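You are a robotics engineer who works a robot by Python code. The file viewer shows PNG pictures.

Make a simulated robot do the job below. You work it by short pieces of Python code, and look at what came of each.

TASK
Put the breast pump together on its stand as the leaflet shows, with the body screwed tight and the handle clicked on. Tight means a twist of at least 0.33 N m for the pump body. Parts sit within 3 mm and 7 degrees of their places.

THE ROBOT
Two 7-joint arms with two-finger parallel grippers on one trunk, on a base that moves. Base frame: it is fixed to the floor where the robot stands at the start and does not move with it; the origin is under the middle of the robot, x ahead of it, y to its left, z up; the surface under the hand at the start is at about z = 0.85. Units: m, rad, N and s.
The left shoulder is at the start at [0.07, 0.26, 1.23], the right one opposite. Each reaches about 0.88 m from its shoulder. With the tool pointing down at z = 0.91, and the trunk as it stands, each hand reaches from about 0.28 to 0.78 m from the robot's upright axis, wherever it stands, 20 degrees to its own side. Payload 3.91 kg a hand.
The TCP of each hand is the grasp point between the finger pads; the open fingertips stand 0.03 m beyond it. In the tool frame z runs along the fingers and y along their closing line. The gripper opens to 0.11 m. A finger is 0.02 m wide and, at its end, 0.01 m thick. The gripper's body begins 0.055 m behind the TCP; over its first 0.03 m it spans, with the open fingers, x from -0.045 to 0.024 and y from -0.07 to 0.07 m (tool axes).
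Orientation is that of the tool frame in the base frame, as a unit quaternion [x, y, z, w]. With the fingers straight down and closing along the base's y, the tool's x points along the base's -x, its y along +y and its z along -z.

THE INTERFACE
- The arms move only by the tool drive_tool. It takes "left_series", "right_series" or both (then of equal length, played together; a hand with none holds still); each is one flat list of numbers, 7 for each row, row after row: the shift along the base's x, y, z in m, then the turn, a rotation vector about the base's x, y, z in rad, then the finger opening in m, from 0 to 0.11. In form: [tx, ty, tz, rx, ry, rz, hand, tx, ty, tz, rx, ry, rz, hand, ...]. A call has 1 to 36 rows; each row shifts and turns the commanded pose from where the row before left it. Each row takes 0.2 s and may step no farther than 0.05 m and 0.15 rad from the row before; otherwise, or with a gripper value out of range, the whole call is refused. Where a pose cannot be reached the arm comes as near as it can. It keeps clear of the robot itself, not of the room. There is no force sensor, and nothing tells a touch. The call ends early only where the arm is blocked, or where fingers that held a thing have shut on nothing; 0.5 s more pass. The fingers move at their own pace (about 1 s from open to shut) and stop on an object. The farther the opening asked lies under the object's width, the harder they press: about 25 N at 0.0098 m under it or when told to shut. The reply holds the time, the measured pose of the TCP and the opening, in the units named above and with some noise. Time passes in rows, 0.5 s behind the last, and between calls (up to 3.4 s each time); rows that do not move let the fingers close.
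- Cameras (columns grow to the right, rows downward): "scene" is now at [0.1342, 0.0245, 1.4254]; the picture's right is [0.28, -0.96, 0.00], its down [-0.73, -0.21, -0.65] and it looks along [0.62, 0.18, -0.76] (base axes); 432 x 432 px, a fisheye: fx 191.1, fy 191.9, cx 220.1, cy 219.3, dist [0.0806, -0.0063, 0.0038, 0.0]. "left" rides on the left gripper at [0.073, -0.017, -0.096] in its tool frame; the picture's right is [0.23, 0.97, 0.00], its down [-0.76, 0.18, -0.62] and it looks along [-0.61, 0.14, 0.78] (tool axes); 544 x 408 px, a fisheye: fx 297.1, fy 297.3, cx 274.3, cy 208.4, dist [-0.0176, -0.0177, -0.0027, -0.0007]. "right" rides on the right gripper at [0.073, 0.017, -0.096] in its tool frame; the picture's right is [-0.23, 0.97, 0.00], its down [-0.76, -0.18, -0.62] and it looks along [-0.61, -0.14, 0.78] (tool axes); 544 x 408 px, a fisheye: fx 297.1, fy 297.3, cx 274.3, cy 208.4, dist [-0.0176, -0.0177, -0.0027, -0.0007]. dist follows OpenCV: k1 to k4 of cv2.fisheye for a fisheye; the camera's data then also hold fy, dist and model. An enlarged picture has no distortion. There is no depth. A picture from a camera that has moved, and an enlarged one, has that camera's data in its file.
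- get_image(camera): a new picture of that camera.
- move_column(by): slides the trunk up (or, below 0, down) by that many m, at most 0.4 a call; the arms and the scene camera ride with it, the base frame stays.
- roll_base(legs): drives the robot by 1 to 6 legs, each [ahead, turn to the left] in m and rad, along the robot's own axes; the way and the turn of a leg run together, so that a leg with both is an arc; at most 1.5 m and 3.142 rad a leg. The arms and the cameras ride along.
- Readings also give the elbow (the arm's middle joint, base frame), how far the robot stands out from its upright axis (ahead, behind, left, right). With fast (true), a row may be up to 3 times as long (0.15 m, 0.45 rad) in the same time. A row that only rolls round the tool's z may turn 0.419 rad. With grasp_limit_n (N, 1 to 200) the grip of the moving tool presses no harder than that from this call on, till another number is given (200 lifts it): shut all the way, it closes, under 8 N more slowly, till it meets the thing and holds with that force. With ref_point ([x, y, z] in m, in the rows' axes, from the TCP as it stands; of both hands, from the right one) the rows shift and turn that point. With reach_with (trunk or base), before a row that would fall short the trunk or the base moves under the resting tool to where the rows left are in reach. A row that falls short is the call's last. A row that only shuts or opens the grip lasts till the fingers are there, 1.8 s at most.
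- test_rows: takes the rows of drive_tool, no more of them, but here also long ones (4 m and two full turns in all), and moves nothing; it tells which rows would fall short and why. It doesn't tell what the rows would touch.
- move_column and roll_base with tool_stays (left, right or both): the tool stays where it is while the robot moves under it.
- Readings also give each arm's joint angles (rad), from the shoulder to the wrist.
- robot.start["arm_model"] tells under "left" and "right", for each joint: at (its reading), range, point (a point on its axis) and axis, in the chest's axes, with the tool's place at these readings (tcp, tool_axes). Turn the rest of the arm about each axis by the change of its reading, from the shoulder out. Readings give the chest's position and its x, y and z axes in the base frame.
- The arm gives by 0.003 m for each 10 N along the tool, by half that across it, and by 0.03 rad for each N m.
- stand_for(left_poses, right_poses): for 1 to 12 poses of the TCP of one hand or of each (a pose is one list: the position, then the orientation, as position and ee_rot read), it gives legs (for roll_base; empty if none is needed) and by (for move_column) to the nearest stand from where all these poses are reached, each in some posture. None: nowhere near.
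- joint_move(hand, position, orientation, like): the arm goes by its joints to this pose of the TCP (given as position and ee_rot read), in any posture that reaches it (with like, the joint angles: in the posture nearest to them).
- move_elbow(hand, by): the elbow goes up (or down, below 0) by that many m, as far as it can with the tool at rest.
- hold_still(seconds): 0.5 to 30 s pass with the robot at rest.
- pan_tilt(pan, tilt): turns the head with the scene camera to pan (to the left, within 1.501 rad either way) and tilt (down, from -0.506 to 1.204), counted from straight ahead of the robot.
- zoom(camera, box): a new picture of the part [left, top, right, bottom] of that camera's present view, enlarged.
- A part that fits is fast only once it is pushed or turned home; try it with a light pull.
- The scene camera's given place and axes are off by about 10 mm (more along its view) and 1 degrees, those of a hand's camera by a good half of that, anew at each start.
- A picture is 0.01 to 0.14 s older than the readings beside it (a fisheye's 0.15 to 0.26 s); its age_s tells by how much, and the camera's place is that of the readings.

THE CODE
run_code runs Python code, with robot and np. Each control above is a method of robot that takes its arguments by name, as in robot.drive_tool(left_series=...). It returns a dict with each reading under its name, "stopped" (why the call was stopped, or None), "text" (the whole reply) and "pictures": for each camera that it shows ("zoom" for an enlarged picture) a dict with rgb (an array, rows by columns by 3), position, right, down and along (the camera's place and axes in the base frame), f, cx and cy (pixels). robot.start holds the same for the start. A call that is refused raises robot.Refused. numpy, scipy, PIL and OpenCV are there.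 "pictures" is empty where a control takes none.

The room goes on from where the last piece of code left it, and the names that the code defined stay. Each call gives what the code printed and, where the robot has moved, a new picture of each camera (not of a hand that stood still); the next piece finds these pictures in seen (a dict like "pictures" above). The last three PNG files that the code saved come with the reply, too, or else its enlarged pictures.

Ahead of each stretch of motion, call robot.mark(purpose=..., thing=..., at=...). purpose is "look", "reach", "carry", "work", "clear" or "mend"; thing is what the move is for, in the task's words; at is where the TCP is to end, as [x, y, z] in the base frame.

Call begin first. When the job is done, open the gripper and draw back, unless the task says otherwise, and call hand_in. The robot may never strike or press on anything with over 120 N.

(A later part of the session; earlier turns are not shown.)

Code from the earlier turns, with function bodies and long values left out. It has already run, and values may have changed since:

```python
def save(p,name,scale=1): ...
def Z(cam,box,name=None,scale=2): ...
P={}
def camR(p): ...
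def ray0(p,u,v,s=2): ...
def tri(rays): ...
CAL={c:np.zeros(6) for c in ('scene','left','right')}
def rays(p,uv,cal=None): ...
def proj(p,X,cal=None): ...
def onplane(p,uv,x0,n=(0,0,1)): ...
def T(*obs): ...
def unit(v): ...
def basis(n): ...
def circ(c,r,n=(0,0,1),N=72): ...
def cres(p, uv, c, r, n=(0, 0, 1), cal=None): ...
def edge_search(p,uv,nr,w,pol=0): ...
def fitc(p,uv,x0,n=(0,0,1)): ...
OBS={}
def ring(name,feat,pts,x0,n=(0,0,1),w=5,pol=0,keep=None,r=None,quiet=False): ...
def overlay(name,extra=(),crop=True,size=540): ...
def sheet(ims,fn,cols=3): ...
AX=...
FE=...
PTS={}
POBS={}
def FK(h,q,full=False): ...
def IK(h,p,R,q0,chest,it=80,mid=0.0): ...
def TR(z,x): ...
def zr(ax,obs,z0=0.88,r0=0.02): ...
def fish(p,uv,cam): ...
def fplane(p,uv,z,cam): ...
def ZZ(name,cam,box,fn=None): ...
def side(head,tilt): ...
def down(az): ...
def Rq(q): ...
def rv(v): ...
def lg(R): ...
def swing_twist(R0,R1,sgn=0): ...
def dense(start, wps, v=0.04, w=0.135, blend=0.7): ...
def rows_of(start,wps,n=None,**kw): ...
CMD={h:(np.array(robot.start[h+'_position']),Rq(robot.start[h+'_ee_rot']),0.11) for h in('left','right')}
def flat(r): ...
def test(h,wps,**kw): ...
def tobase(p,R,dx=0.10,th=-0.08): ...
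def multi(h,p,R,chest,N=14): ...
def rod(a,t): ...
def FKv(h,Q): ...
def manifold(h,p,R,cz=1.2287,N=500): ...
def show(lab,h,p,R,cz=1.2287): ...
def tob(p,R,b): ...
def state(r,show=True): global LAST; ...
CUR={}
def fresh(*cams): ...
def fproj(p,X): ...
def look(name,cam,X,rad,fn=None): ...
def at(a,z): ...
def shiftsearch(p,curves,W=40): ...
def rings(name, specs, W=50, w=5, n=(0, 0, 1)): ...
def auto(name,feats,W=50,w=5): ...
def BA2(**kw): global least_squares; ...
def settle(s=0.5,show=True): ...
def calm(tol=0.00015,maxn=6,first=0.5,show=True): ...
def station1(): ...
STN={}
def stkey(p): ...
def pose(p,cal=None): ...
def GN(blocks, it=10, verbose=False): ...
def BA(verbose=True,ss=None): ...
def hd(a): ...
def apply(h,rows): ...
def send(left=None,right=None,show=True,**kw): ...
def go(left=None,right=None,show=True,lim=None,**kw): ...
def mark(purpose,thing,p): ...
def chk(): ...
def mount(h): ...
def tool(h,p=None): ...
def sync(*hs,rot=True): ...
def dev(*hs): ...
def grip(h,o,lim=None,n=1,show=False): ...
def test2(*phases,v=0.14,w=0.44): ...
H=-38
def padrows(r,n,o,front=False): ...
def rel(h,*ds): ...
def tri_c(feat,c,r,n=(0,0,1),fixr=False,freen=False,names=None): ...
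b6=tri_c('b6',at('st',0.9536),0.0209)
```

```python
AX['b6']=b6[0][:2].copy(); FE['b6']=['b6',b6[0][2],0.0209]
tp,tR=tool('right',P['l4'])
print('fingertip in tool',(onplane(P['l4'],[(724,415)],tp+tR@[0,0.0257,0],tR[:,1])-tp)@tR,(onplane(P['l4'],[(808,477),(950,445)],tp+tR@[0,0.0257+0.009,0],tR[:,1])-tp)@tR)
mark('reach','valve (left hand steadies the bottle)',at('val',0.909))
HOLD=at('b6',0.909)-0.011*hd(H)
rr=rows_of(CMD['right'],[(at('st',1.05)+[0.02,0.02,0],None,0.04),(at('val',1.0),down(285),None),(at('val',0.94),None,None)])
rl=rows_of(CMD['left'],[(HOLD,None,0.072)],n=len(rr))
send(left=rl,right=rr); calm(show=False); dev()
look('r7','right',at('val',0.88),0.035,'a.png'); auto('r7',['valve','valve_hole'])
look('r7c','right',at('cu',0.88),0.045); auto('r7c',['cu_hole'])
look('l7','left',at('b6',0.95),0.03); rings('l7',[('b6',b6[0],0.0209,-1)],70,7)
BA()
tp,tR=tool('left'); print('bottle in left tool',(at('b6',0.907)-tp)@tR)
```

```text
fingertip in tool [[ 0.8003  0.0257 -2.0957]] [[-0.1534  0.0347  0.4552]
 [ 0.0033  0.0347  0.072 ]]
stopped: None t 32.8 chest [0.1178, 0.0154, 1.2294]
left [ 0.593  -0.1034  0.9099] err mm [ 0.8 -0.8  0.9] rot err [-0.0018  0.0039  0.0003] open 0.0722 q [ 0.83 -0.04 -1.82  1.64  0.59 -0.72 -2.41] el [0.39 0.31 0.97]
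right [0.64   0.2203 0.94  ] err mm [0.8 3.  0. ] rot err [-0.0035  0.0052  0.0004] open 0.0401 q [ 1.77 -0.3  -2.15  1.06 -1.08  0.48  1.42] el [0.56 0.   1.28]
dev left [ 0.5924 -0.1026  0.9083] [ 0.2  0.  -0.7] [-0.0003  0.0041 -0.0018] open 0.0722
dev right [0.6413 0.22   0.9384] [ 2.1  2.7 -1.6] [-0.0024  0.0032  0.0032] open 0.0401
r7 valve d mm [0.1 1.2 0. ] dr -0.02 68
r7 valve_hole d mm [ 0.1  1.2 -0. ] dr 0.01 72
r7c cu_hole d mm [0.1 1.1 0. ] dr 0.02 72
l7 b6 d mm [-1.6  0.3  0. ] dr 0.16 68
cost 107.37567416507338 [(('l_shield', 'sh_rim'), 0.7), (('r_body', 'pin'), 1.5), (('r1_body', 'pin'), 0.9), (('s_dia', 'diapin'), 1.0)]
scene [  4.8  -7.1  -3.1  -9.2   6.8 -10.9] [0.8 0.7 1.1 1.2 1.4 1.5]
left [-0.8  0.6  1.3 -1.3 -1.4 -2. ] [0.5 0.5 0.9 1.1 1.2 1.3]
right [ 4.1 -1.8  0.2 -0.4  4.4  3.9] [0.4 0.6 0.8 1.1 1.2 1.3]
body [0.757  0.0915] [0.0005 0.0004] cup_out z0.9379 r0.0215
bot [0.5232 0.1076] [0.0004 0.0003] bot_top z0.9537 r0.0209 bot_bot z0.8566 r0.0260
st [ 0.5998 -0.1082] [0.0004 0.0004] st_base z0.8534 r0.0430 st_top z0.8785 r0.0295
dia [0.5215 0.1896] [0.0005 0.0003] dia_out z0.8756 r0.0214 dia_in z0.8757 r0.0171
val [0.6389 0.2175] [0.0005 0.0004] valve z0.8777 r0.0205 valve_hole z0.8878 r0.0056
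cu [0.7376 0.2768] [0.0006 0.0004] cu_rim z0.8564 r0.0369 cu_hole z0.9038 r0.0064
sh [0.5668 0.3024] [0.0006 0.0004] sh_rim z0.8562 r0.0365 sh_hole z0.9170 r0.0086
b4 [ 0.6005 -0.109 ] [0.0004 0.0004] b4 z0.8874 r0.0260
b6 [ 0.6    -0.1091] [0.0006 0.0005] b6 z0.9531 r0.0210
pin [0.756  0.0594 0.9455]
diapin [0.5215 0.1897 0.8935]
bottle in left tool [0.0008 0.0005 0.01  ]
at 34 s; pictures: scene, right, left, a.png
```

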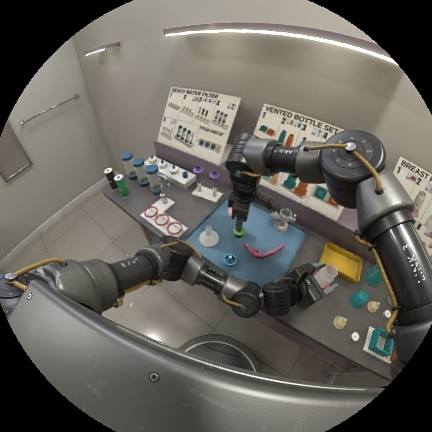

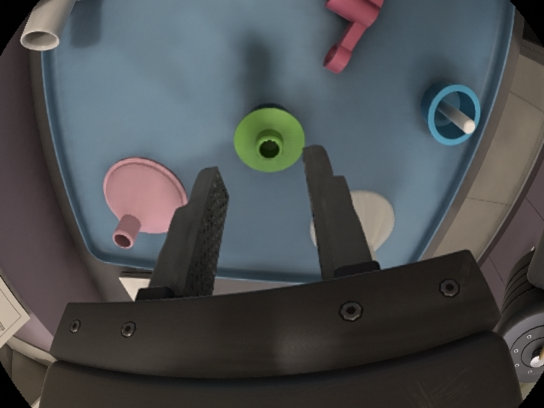

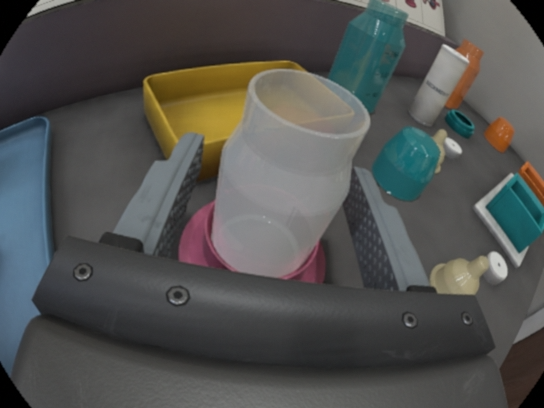

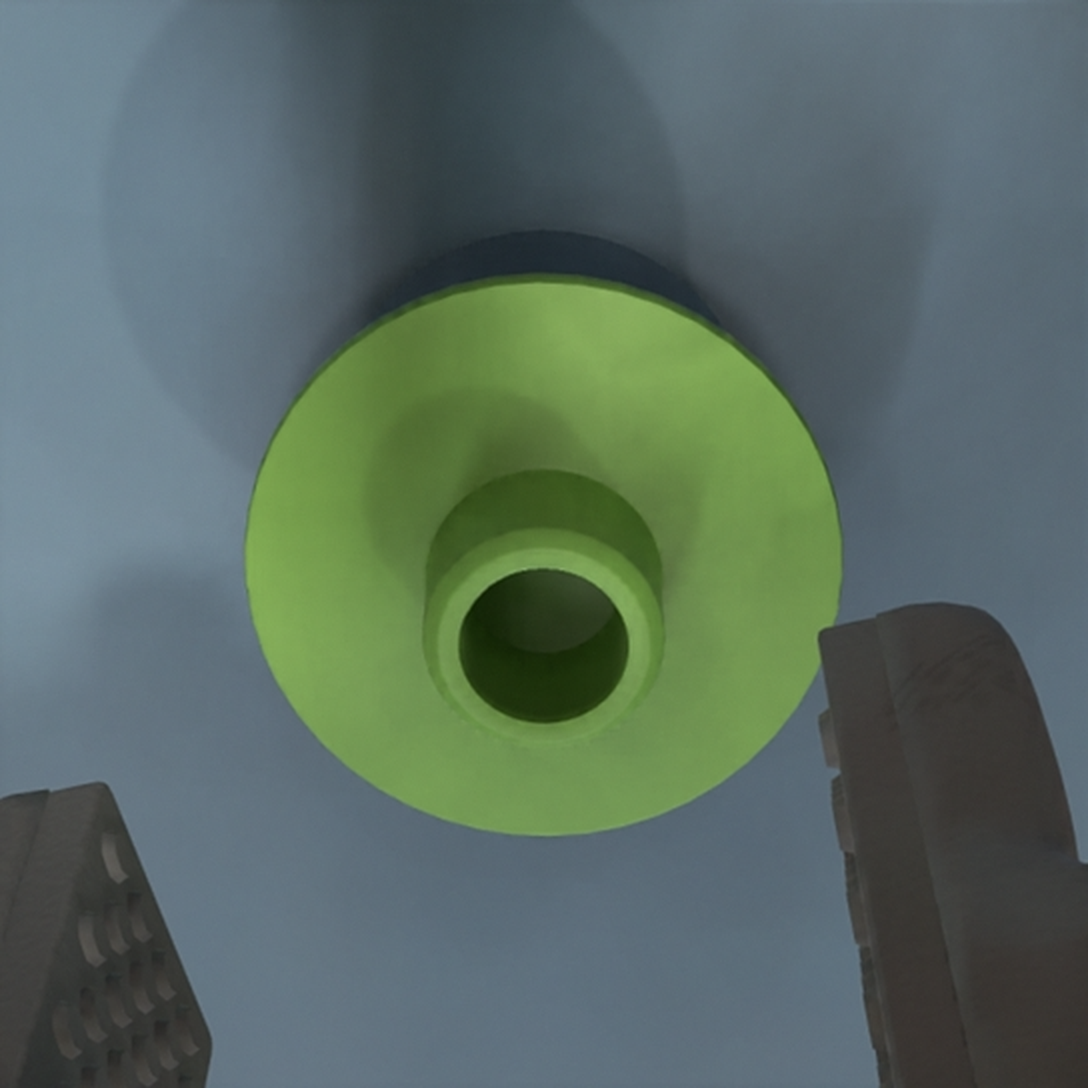

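```python
tp,tR=tool('right'); tips=(onplane(P['r7'],[(105,782),(818,632)],tp+tR@[0.01,0,0],tR[:,0])-tp)@tR; print(tips)
tp4,tR4=tool('right',P['r4']); print((onplane(P['l4'],[(724,415),(808,477)],tp4+tR4@[-0.01,0,0],tR4[:,0])-tp4)@tR4)
def aim(h,p):
    # command that brings the measured TCP to p
    return np.array(p,float)-(tool(h)[0]-CMD[h][0])
c,_=ring('r7','valve_hole',None,at('val',0.8878),r=0.0056,pol=1); print(STN[P['r7']['_k']])
```

```text
[[ 0.01   -0.0213  0.029 ]
 [ 0.01    0.0207  0.0288]]
[[-0.01    0.0255  0.0283]
 [-0.01    0.0362  0.027 ]]
r7 valve_hole c [0.6389 0.2175 0.8878] r 0.0056 n 72 rms 0.21
[-0.     -0.0006 -0.0004  0.0007  0.0002 -0.0006]
at 34 s; pictures: none, as the robot has not moved
```

```python
g=aim('right',at('val',0.9088))
rr=rows_of(CMD['right'],[(g+[0,0,0.015],None,0.03),(g,None,None)],v=0.015)
send(right=rr,left=[[0]*6+[0.0]]*len(rr),show=False,grasp_limit_n=30); fresh(); dev()
grip('right',0,12); fresh(); dev('right')
look('r8','right',at('val',0.88),0.035,'a.png')
assert 0.012<LAST['right_opening']<0.019
mark('carry','valve',at('b6',0.987))
go(right=[(CMD['right'][0]+[0,0,0.05],None,None),([0.64,0.15,1.05],None,None),(at('b6',1.05)+[0.01,0.015,0],down(270),None),(at('b6',1.015),None,None)],show=False); calm(show=False); dev()
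look('r9','right',at('b6',0.97),0.04,'b.png'); look('l9','left',at('b6',0.965),0.04,'c.png'); look('s9','scene',at('b6',0.965),0.04)
```

```text
dev left [ 0.5929 -0.1024  0.9084] [ 0.7  0.2 -0.6] [-0.0006  0.0038 -0.0018] open 0.0507
dev right [0.6379 0.2172 0.9095] [ 1.   2.4 -0.9] [-0.0016  0.0038  0.0063] open 0.03
right opening 0.0145
dev right [0.6381 0.2176 0.9091] [ 1.2  2.8 -1.3] [-0.0014  0.003   0.0064] open 0.0145
dev left [ 0.5927 -0.1027  0.9083] [ 0.5 -0.1 -0.7] [-0.0005  0.004  -0.002 ] open 0.0507
dev right [ 0.5999 -0.1076  1.0146] [-0.   1.6 -0.4] [-0.0009  0.0067  0.0007] open 0.0145
at 41 s; pictures: scene, right, left, a.png, b.png, c.png
```

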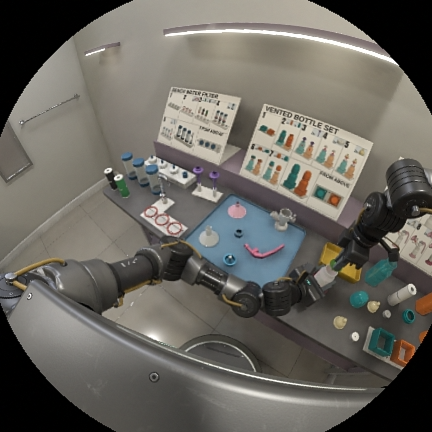

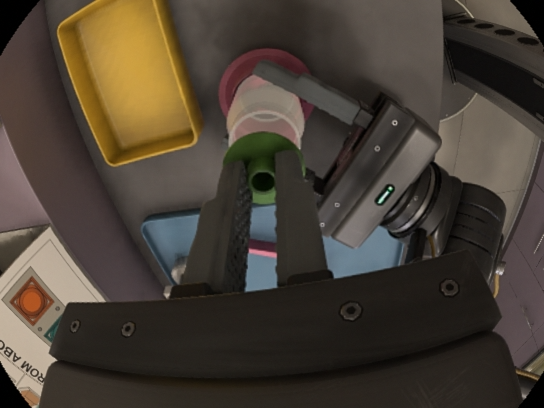

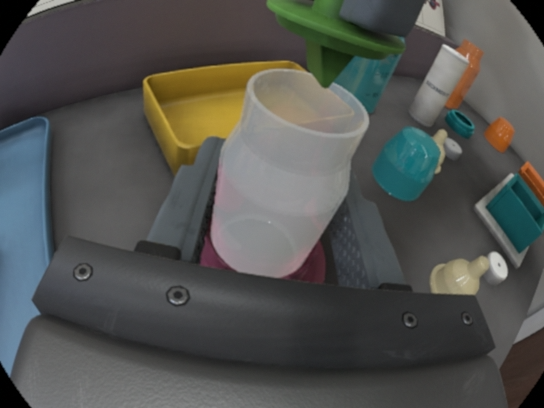

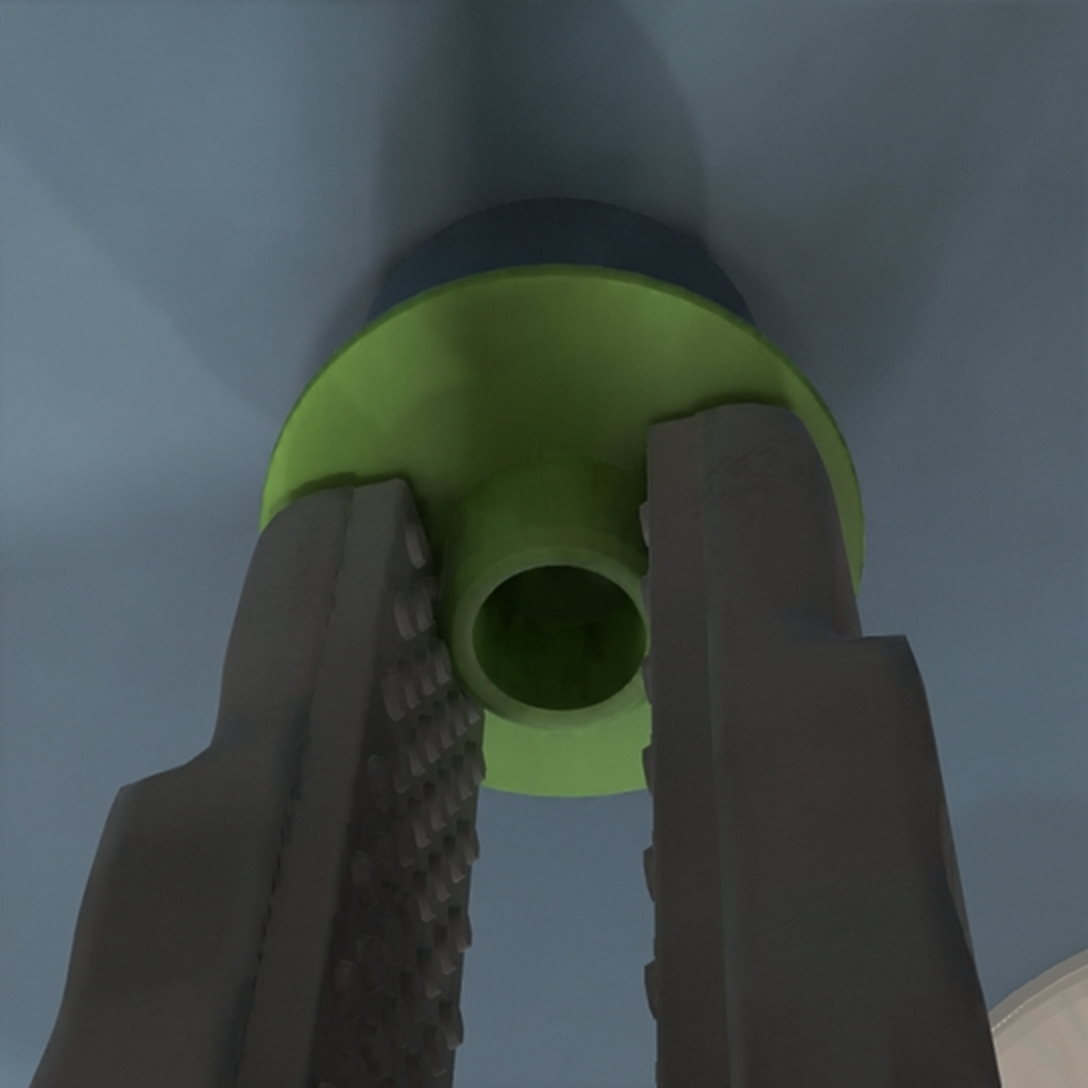

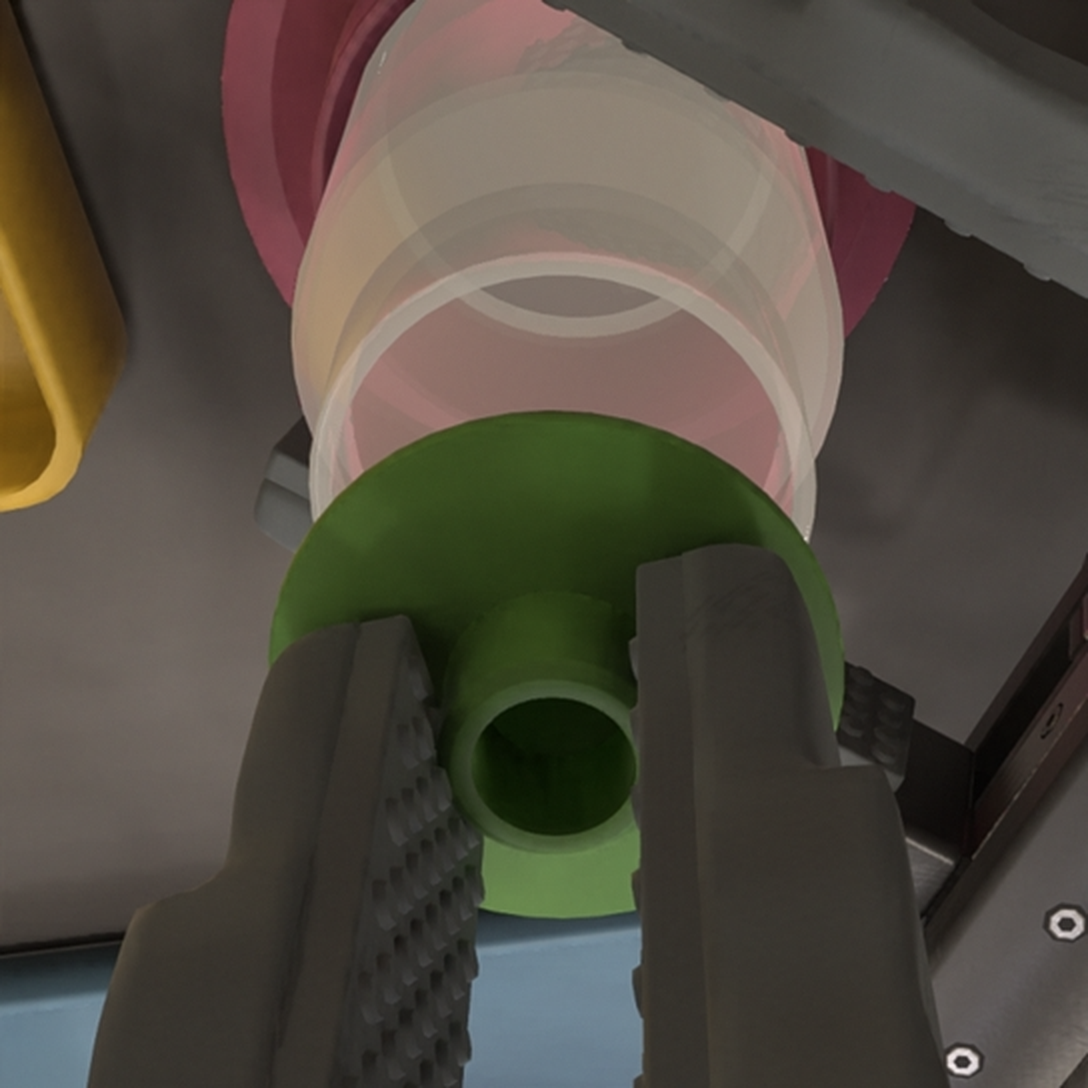

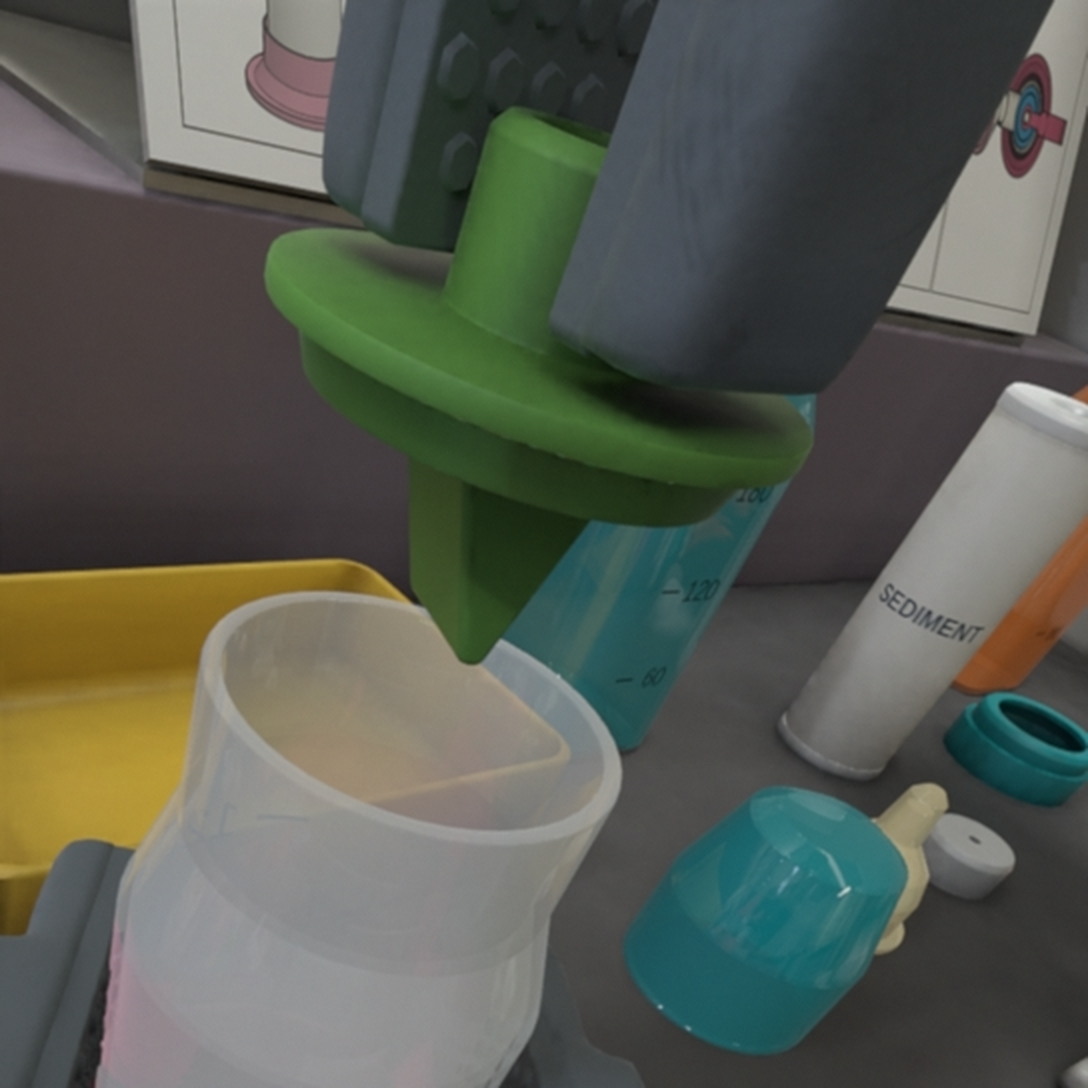

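```python
rings('l9',[('b9',b6[0],0.0209,-1)],30,5)
ring('r9','b9',[(311,490),(380,330),(565,253),(760,335),(816,500)],0.953,keep=lambda u,v:v<510,w=4)
AX['b9']=AX['b6'].copy(); FE['b9']=['b9',0.953,0.0209]
ring('r9','v9',[(273,630),(360,475),(555,411),(760,485),(844,660),(560,918)],0.983,keep=lambda u,v:v<620 or (v>880 and 485<u<635))
ring('r9','v9h',[(472,765),(552,698),(552,835),(630,750)],0.993,pol=1)
ring('l9','v9s',[(305,380),(400,455),(530,507),(650,527),(710,516)],0.977,keep=lambda u,v:v>380+(u-305)*0.335,w=4)
ring('l9','v9',[(275,242),(320,229),(365,231),(790,401),(810,420)],0.983,keep=lambda u,v:(v<245 and u<365) or (u>780 and v<420),w=4)
ring('l9','v9h',[(535,117),(560,130),(600,147),(590,128)],0.993,w=3,keep=lambda u,v:u<605); del OBS[('l9','v9h')]
AX['v9']=AX['b6'].copy(); FE['v9']=['v9',0.983,0.0206]; FE['v9h']=['v9',0.993,0.0056]; FE['v9s']=['v9',0.977,0.0175]
BA()
sheet([overlay(n,extra=[circ(at('v9',FE[f][1]),FE[f][2]) for f in('v9','v9s')]) for n in('r9','l9','s9')],'a.png')
```

```text
l9 b9 d mm [-0.6  0.2  0. ] dr 0.33 65
r9 b9 c [ 0.6002 -0.1071  0.953 ] r 0.0211 n 35 rms 0.48
r9 v9 c [ 0.6002 -0.1074  0.983 ] r 0.0210 n 23 rms 0.70
r9 v9h c [ 0.6004 -0.107   0.993 ] r 0.0056 n 70 rms 0.28
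l9 v9s c [ 0.6003 -0.109   0.977 ] r 0.0170 n 26 rms 0.29
l9 v9 c [ 0.5997 -0.1082  0.983 ] r 0.0205 n 12 rms 0.26
l9 v9h c [ 0.603  -0.1107  0.993 ] r 0.0058 n 27 rms 0.40
cost 114.60846218264045 [(('l_shield', 'sh_rim'), 0.7), (('r_body', 'pin'), 1.5), (('r1_body', 'pin'), 0.9), (('s_dia', 'diapin'), 1.0)]
scene [  4.9  -7.   -3.   -9.2   6.7 -11. ] [0.8 0.7 1.  1.2 1.4 1.4]
left [-0.9  0.5  1.2 -1.5 -1.3 -2. ] [0.5 0.4 0.9 1.1 1.1 1.2]
right [ 4.1 -1.9  0.2 -0.2  4.5  3.9] [0.4 0.6 0.8 1.1 1.2 1.3]
body [0.7569 0.0915] [0.0005 0.0004] cup_out z0.9379 r0.0215
bot [0.5232 0.1075] [0.0004 0.0003] bot_top z0.9538 r0.0209 bot_bot z0.8566 r0.0260
st [ 0.5997 -0.1082] [0.0004 0.0004] st_base z0.8534 r0.0430 st_top z0.8785 r0.0294
dia [0.5214 0.1896] [0.0005 0.0003] dia_out z0.8756 r0.0214 dia_in z0.8757 r0.0171
val [0.6389 0.2175] [0.0005 0.0004] valve z0.8778 r0.0205 valve_hole z0.8878 r0.0056
cu [0.7376 0.2767] [0.0006 0.0004] cu_rim z0.8564 r0.0369 cu_hole z0.9039 r0.0064
sh [0.5668 0.3024] [0.0005 0.0004] sh_rim z0.8562 r0.0365 sh_hole z0.9170 r0.0086
b4 [ 0.6005 -0.109 ] [0.0004 0.0004] b4 z0.8874 r0.0260
b6 [ 0.6    -0.1091] [0.0006 0.0005] b6 z0.9532 r0.0210
b9 [ 0.5998 -0.108 ] [0.0007 0.0006] b9 z0.9538 r0.0209
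v9 [ 0.5999 -0.108 ] [0.0006 0.0006] v9 z0.9832 r0.0208 v9h z0.9938 r0.0056 v9s z0.9775 r0.0168
pin [0.756  0.0594 0.9455]
diapin [0.5214 0.1896 0.8936]
at 41 s; pictures: a.png
```

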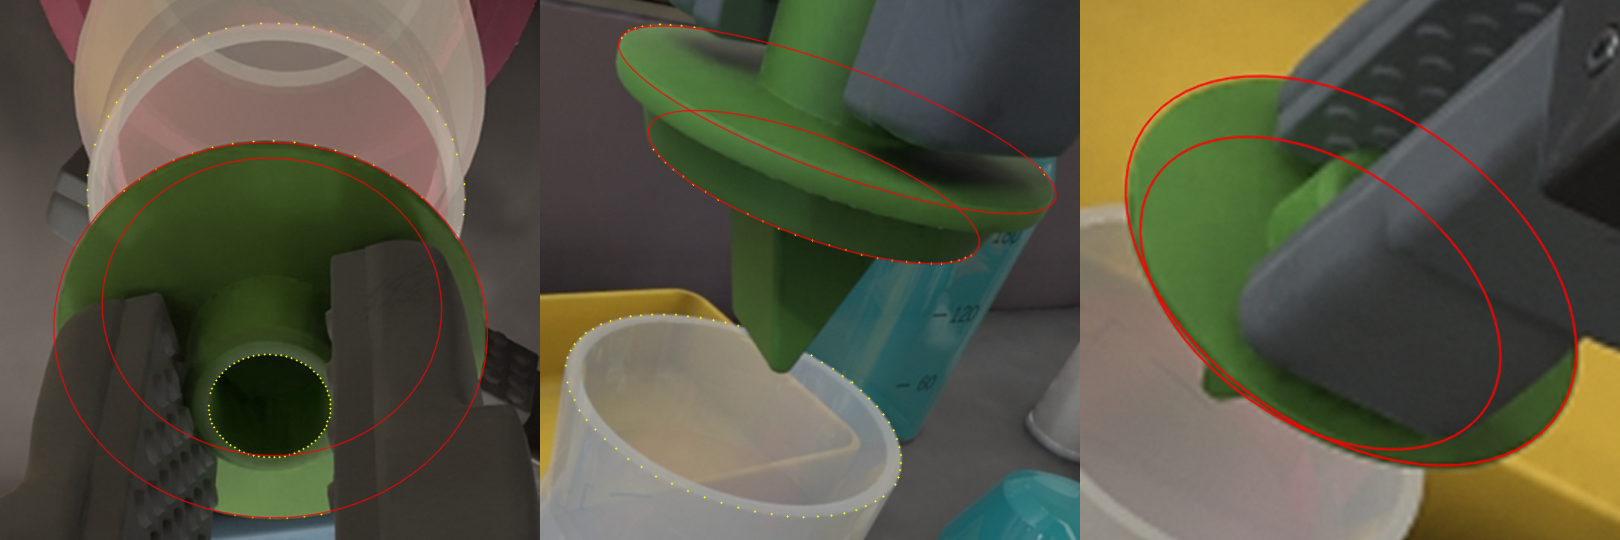

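```python
z0=tool('right')[0][2]
go(right=rel('right',[0,0,-0.029]),v=0.009,show=False); settle(show=False); dev(); print(tool('right')[0][2]-z0)
look('l10','left',at('b9',0.955),0.035,'a.png')
```

```text
dev left [ 0.5927 -0.1025  0.9083] [ 0.6  0.2 -0.7] [-0.0002  0.005  -0.0014] open 0.0507
dev right [ 0.6005 -0.1076  0.9865] [0.5 1.5 0.5] [-0.0035  0.0043  0.0008] open 0.0145
-0.028143414792364485
at 43 s; pictures: scene, right, a.png
```

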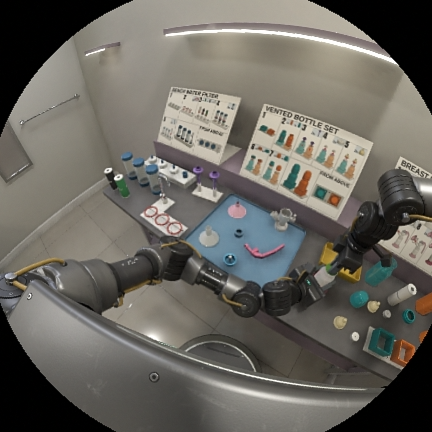

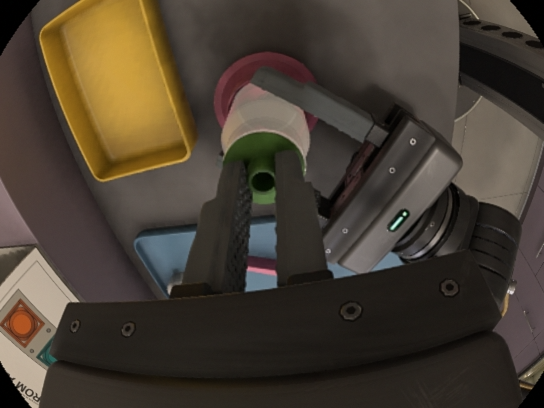

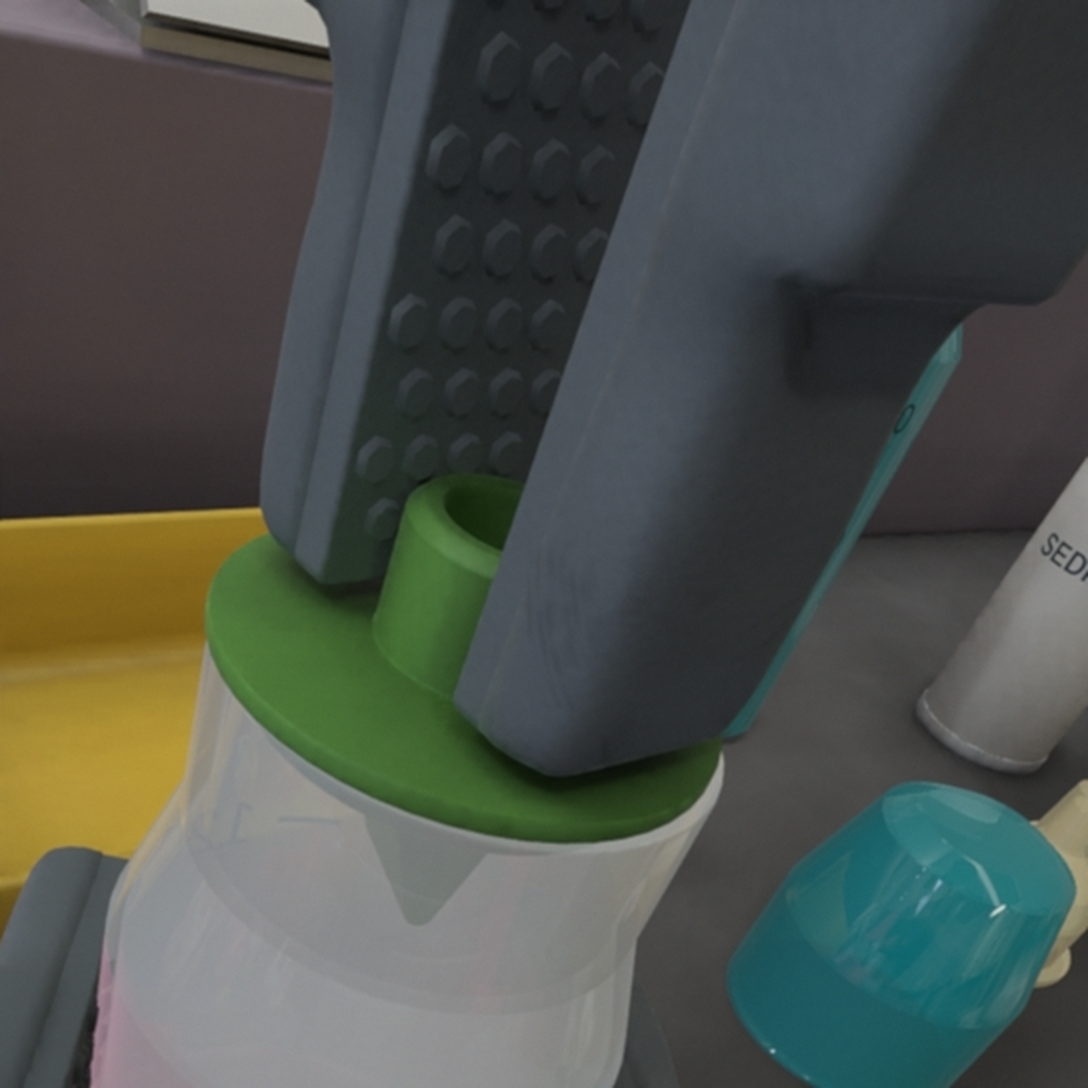

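```python
mark('work','valve',CMD['right'][0])
send(right=[[-0.0006,-0.0004,-0.002,0,0,0,0]],show=False); fresh(); dev('right')
mark('clear','valve',at('b9',1.05))
grip('right',0.034)
mark('reach','pump body',at('body',0.942))
go(right=[(at('b9',1.04),None,0.06),(at('body',1.035)+[-0.02,-0.02,0],down(88.4),None,-1),(at('body',0.99),None,None)],w=0.145); calm(show=False); dev()
look('r11','right',at('body',0.92)+[0,0.015,0],0.05,'a.png'); auto('r11',['cup_out'],60)
look('l11','left',at('b9',0.955),0.035,'b.png')
```

```text
dev right [ 0.6002 -0.1053  0.9866] [0.8 4.2 2.6] [-0.0023 -0.001   0.0004] open 0.0145
right opening 0.0331
stopped: None t 50.1 chest [0.1177, 0.0159, 1.2296]
left [ 0.5931 -0.1031  0.9083] err mm [ 0.9 -0.5 -0.7] rot err [-0.0001  0.005  -0.0015] open 0.0507 q [ 0.83 -0.04 -1.82  1.64  0.59 -0.72 -2.4 ] el [0.39 0.31 0.97]
right [0.7578 0.0914 0.9905] err mm [ 0.9 -0.1  0.5] rot err [-0.0015 -0.0042 -0.0032] open 0.0602 q [ 1.87 -0.05 -2.29  1.07 -1.04  0.6  -1.69] el [ 0.59 -0.08  1.32]
dev left [ 0.5923 -0.1024  0.9068] [ 0.1  0.2 -2.2] [-0.0002  0.0043 -0.004 ] open 0.0507
dev right [0.7575 0.0913 0.9896] [ 0.6 -0.2 -0.4] [-0.0012 -0.0019 -0.    ] open 0.0602
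r11 cup_out d mm [-2.1 -0.7 -0. ] dr 0.05 70
at 51 s; pictures: scene, right, a.png, b.png
```

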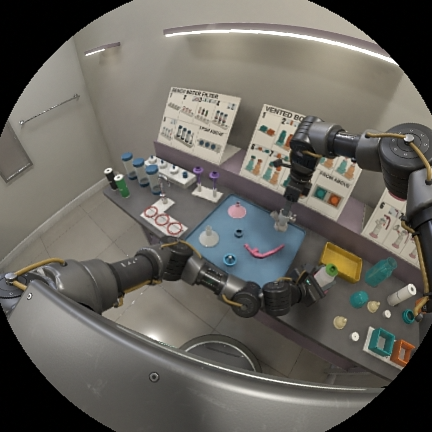

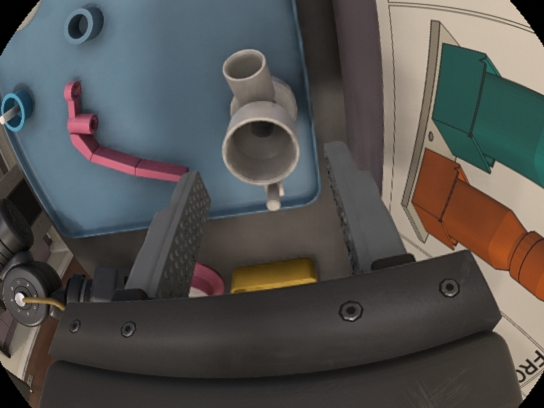

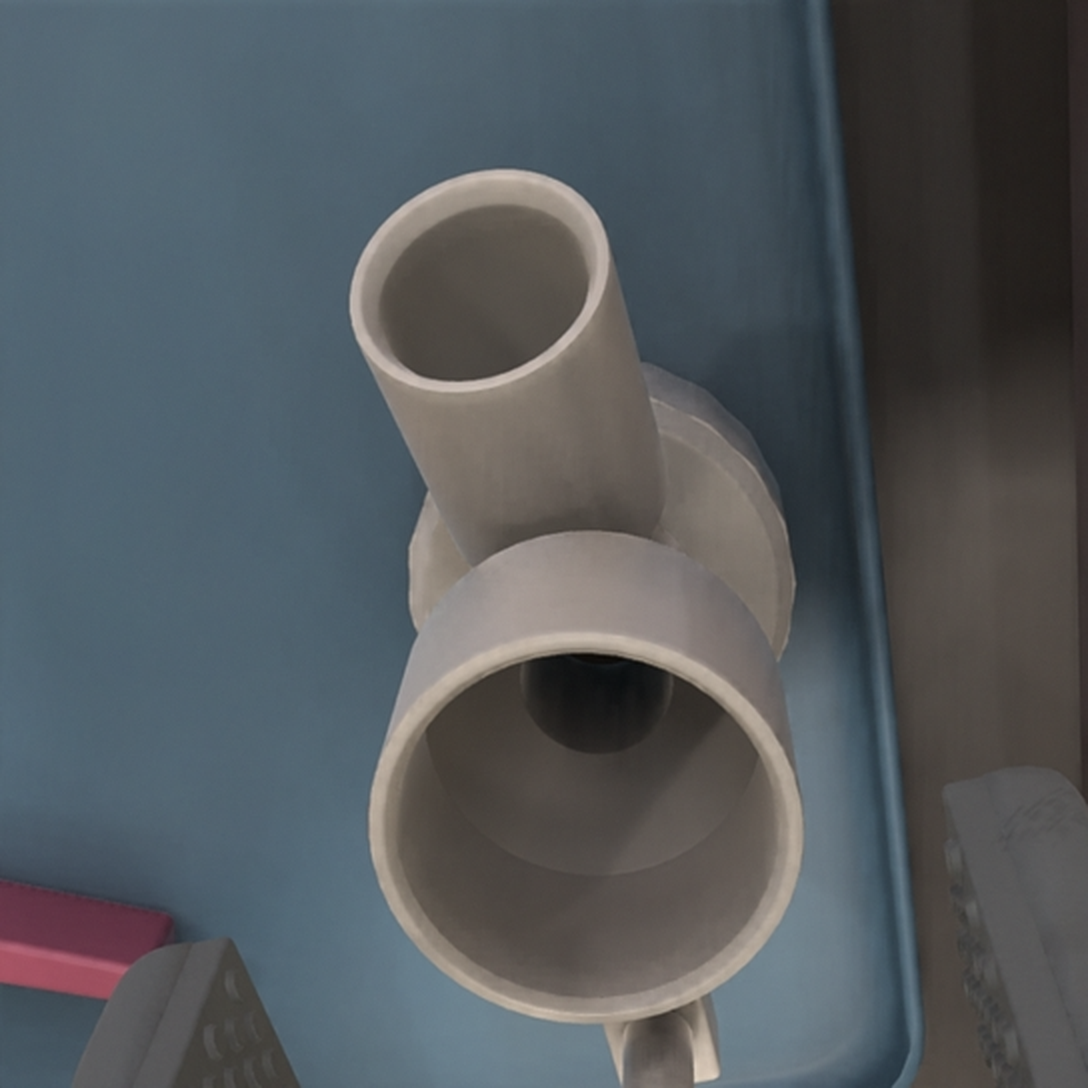

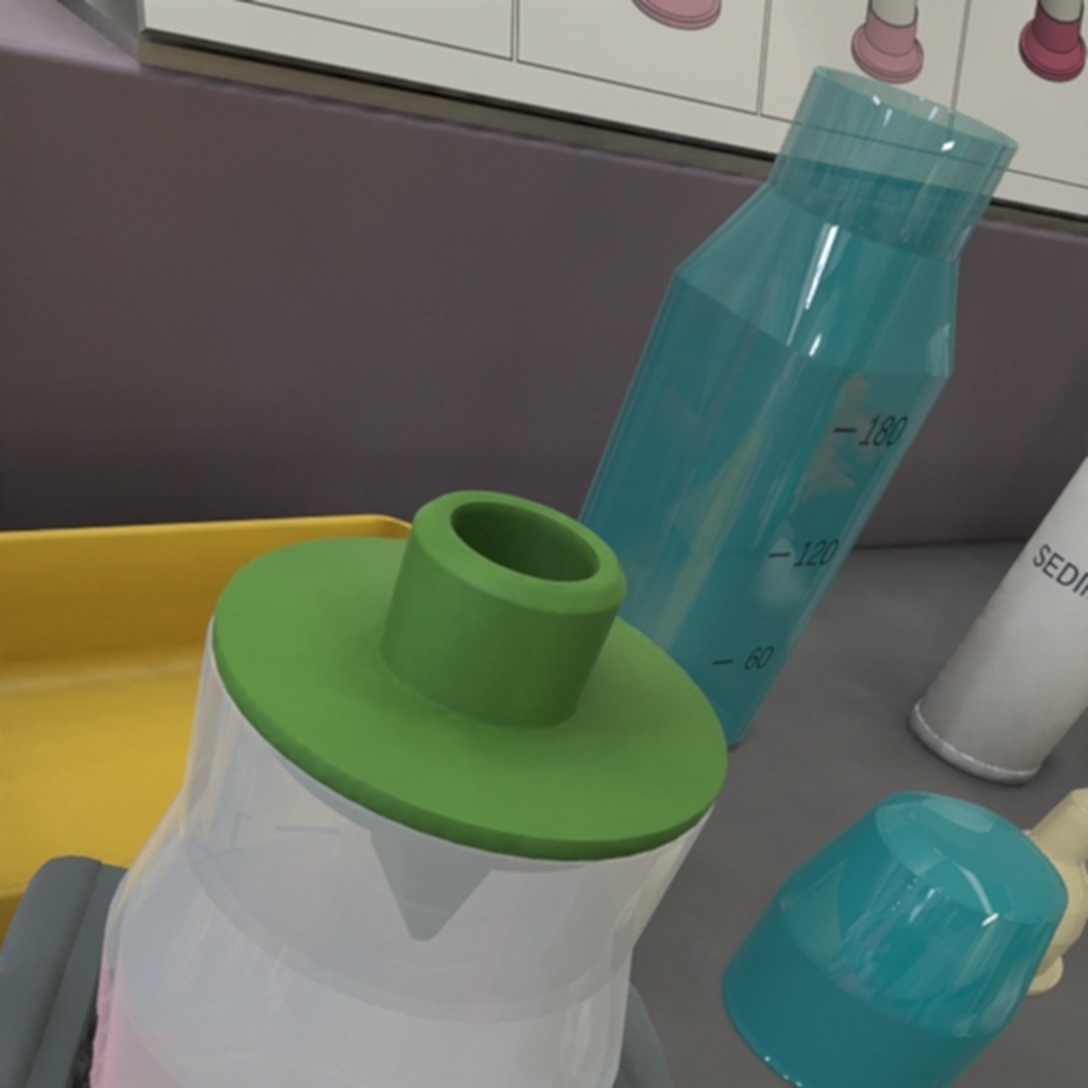

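```python
look('r11p','right',PTS['pin']-[0,0,0.008],0.02,'a.png')
look('r11h','right',[0.62,0.115,0.865],0.075,'b.png')
look('r11d','right',at('dia',0.875),0.025); 
BA(False)
n0=unit([0.02,0.8,0.6]); c0=at('body',0.912)+[0.001,0.046,0]
ring('r11','port',[(351,300),(505,169),(611,262),(445,392)],c0,n=n0,pol=-1,w=10)
ring('r1_body','port',[(922,527),(938,565),(852,761),(842,715),(880,582),(915,670)],c0,n=n0,pol=-1,w=10)
ring('s_body','port',[(294,356),(229,436),(252,388),(283,405)],c0,n=n0,pol=-1,w=4)
for it in range(3):
    pc,pr,pn=tri_c('port',c0,0.0135,n0,freen=True); c0,n0=pc,pn
    for nm in('r11','r1_body','s_body'): ring(nm,'port',None,pc,n=pn,r=pr,pol=-1,w=4,quiet=True)
print(pc-at('body',FE['cup_out'][1]),np.degrees(np.arcsin(pn[2])),AX['body'],FE['cup_out'],PTS['pin'],STN[P['r11']['_k']])
sheet([overlay(n,extra=[circ(pc,pr,pn),circ(pc-0.002*pn,0.0113,pn),circ(pc-0.03*pn,pr,pn)]) for n in('r11','r1_body','s_body')],'c.png')
```

```text
r11 port c [0.7584 0.1377 0.9117] r 0.0125 n 68 rms 1.41
r1_body port c [0.7564 0.1355 0.9147] r 0.0122 n 64 rms 1.21
s_body port c [0.7512 0.1355 0.9149] r 0.0132 n 63 rms 0.63
port [0.7579 0.1373 0.9088] r 0.0129 [0.0251 0.8146 0.5795] [('r11', 0.4), ('r1_body', 0.3), ('s_body', 1.9)]
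port [0.7579 0.1373 0.9089] r 0.0129 [0.0265 0.8161 0.5773] [('r11', 0.4), ('r1_body', 0.4), ('s_body', 1.0)]
port [0.7579 0.1373 0.9089] r 0.0129 [0.0267 0.8163 0.577 ] [('r11', 0.4), ('r1_body', 0.4), ('s_body', 0.9)]
[ 0.0017  0.0458 -0.0298] 35.24320345861217 [0.7562 0.0915] ['body', np.float64(0.9386989647144226), np.float64(0.02142954205708434)] [0.7553 0.0595 0.9464] [ 0.0006 -0.0005 -0.0001  0.0006  0.0005  0.    ]
at 51 s; pictures: a.png, b.png, c.png
```

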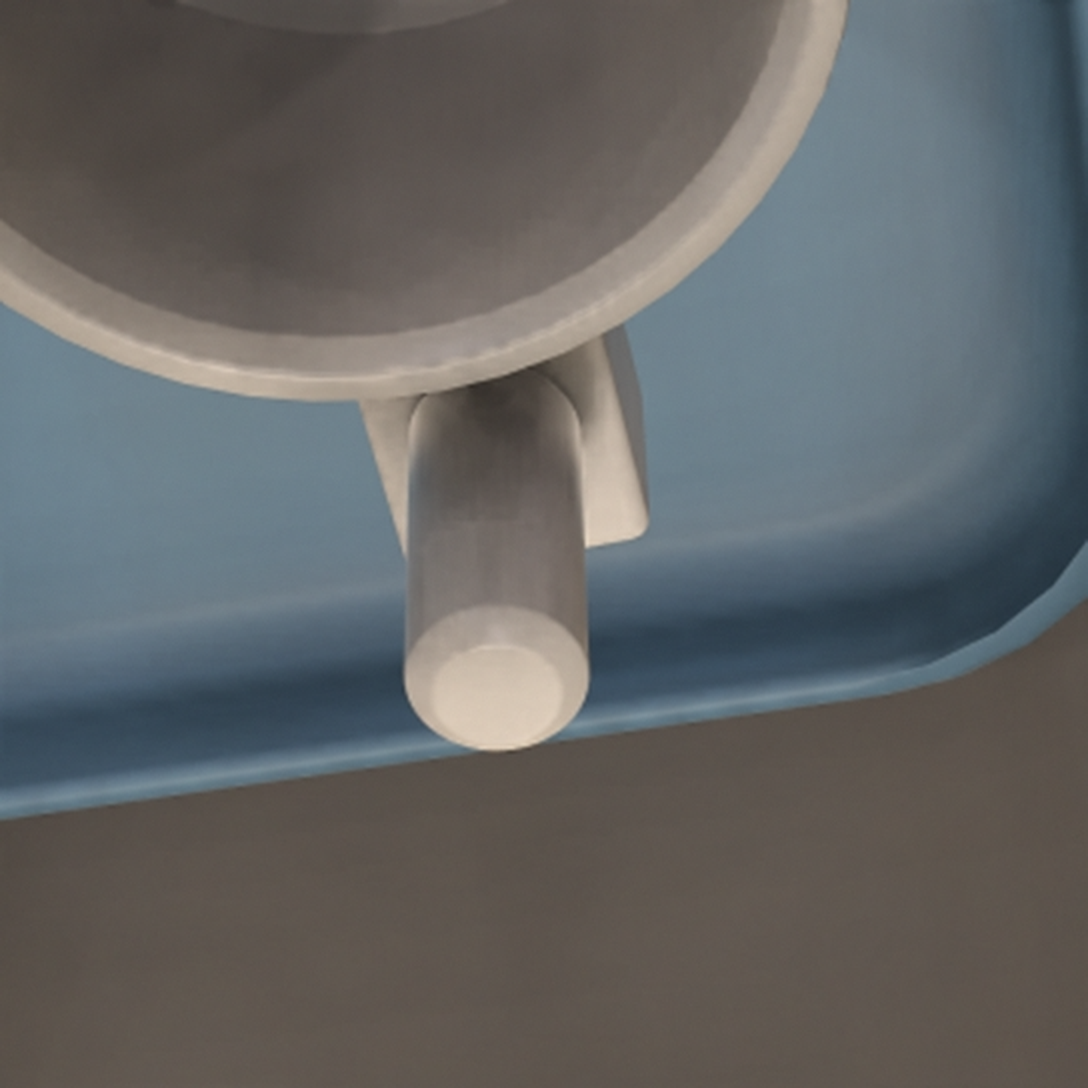

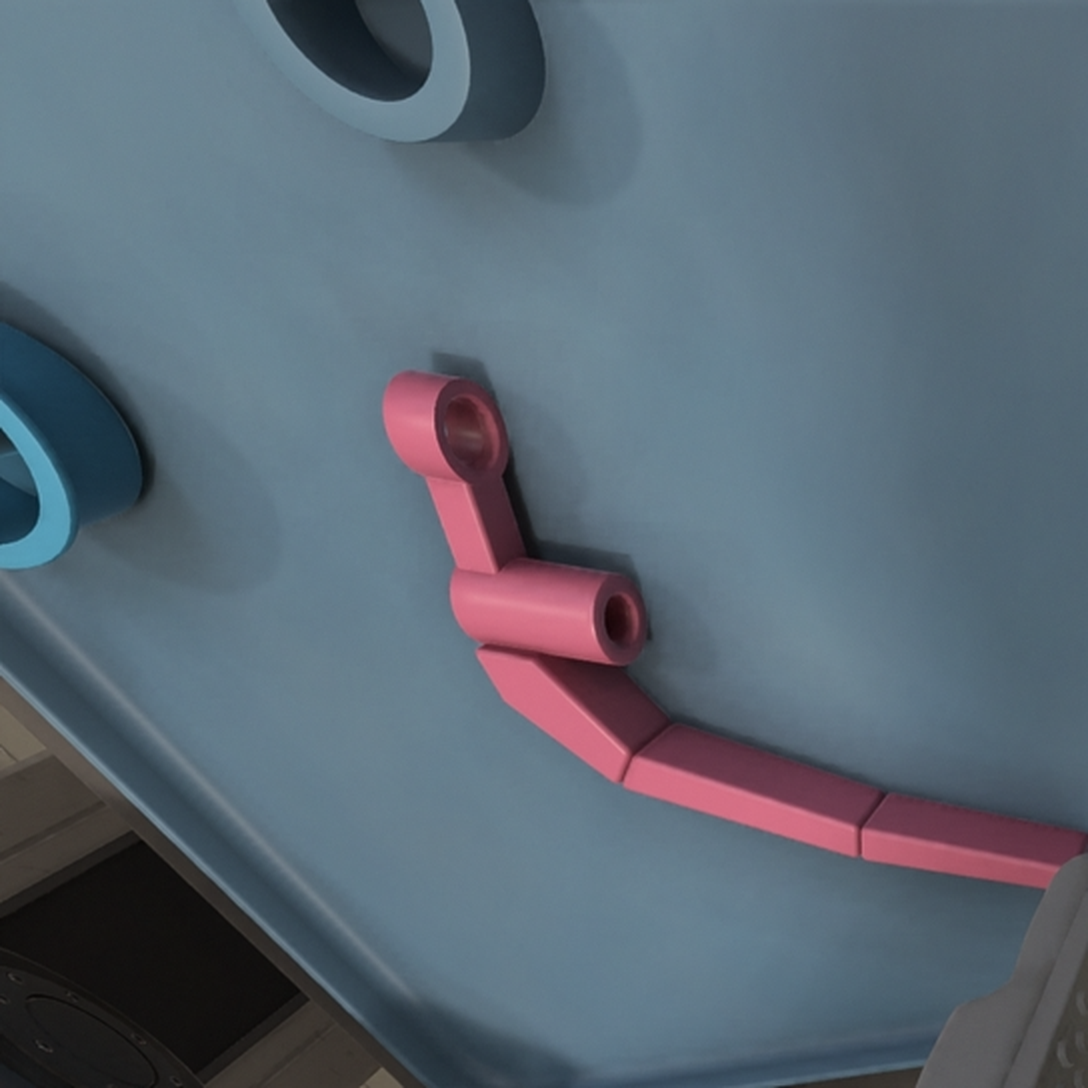

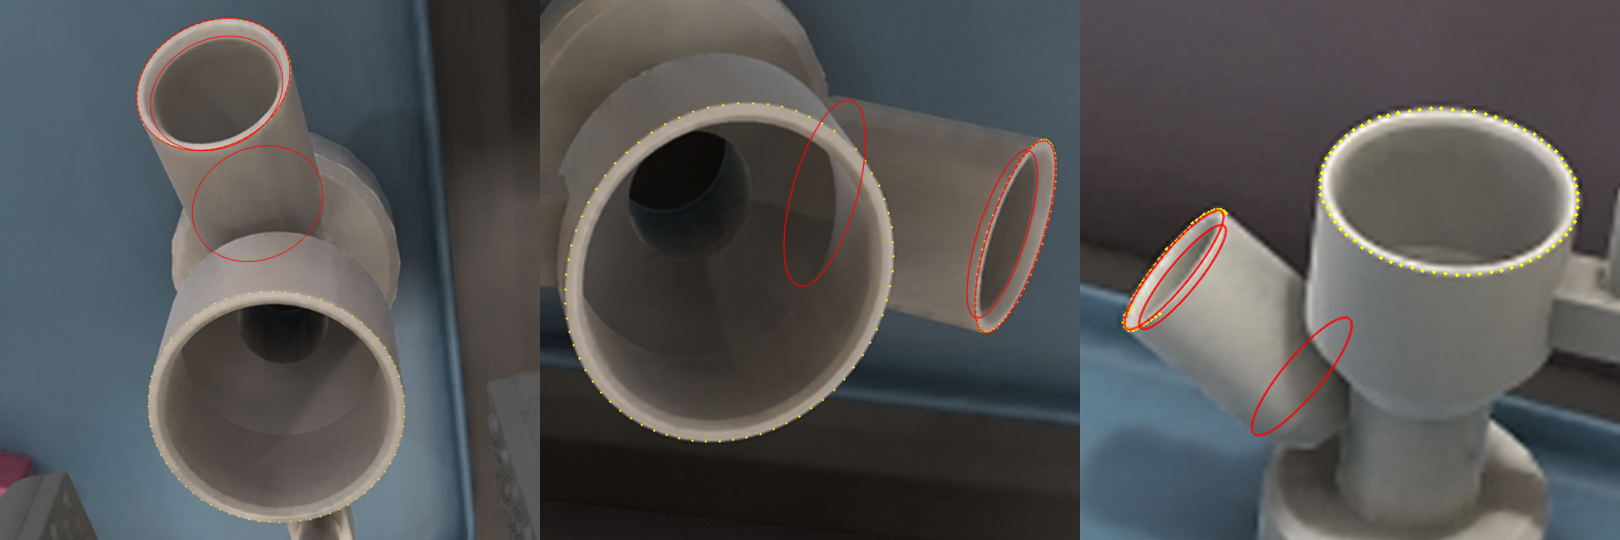

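```python
POBS['pin'].append(('r11p',497,696))
def ttool(h,p=None):
    # tool pose with the view's own small pose error taken out
    p=p or CUR[h]; o,R=pose(p); c=CAL[h]; Rn=R@rv(c[3:]).T; on=o-Rn@c[:3]; m,M=mount(h); Rt=Rn@M.T; return on-Rt@m,Rt
def aim(h,p): return np.array(p,float)-(ttool(h)[0]-CMD[h][0])
g=aim('right',at('body',0.9425)); print(g,ttool('right')[0])
go(right=[(g+[0,0,0.035],None,None),(g,None,None)],v=0.02,show=False)
grip('right',0,25); settle(show=False); dev('right')
look('r12','right',at('body',0.92)+[0,0.015,0],0.05,'a.png')
tp,tR=tool('right'); o=rings('r12',[('x',at('body',0.9387),0.0214,-1)],60,7); print((o['x'][0]-tp)@tR)
assert 0.038<LAST['right_opening']<0.046
test2({'right':[(g+[-0.005,0,0.06],None,None),(at('b9',1.09),down(140),None),(at('b9',1.03),None,None)]},{'right':[(at('b9',1.025),down(-130),None,1)]})
```

```text
[0.7549 0.0914 0.9432] [0.7583 0.0916 0.9893]
right opening 0.0424
dev right [0.7566 0.0906 0.943 ] [ 1.8 -0.8 -0.3] [-0.0025 -0.0004  0.0023] open 0.0424
r12 x d mm [ 0.3 -1.8 -0. ] dr 0.29 50
[-0.0009 -0.0001  0.0043]
[3, 14] every row is in reach
at 54 s; pictures: scene, right, a.png
```

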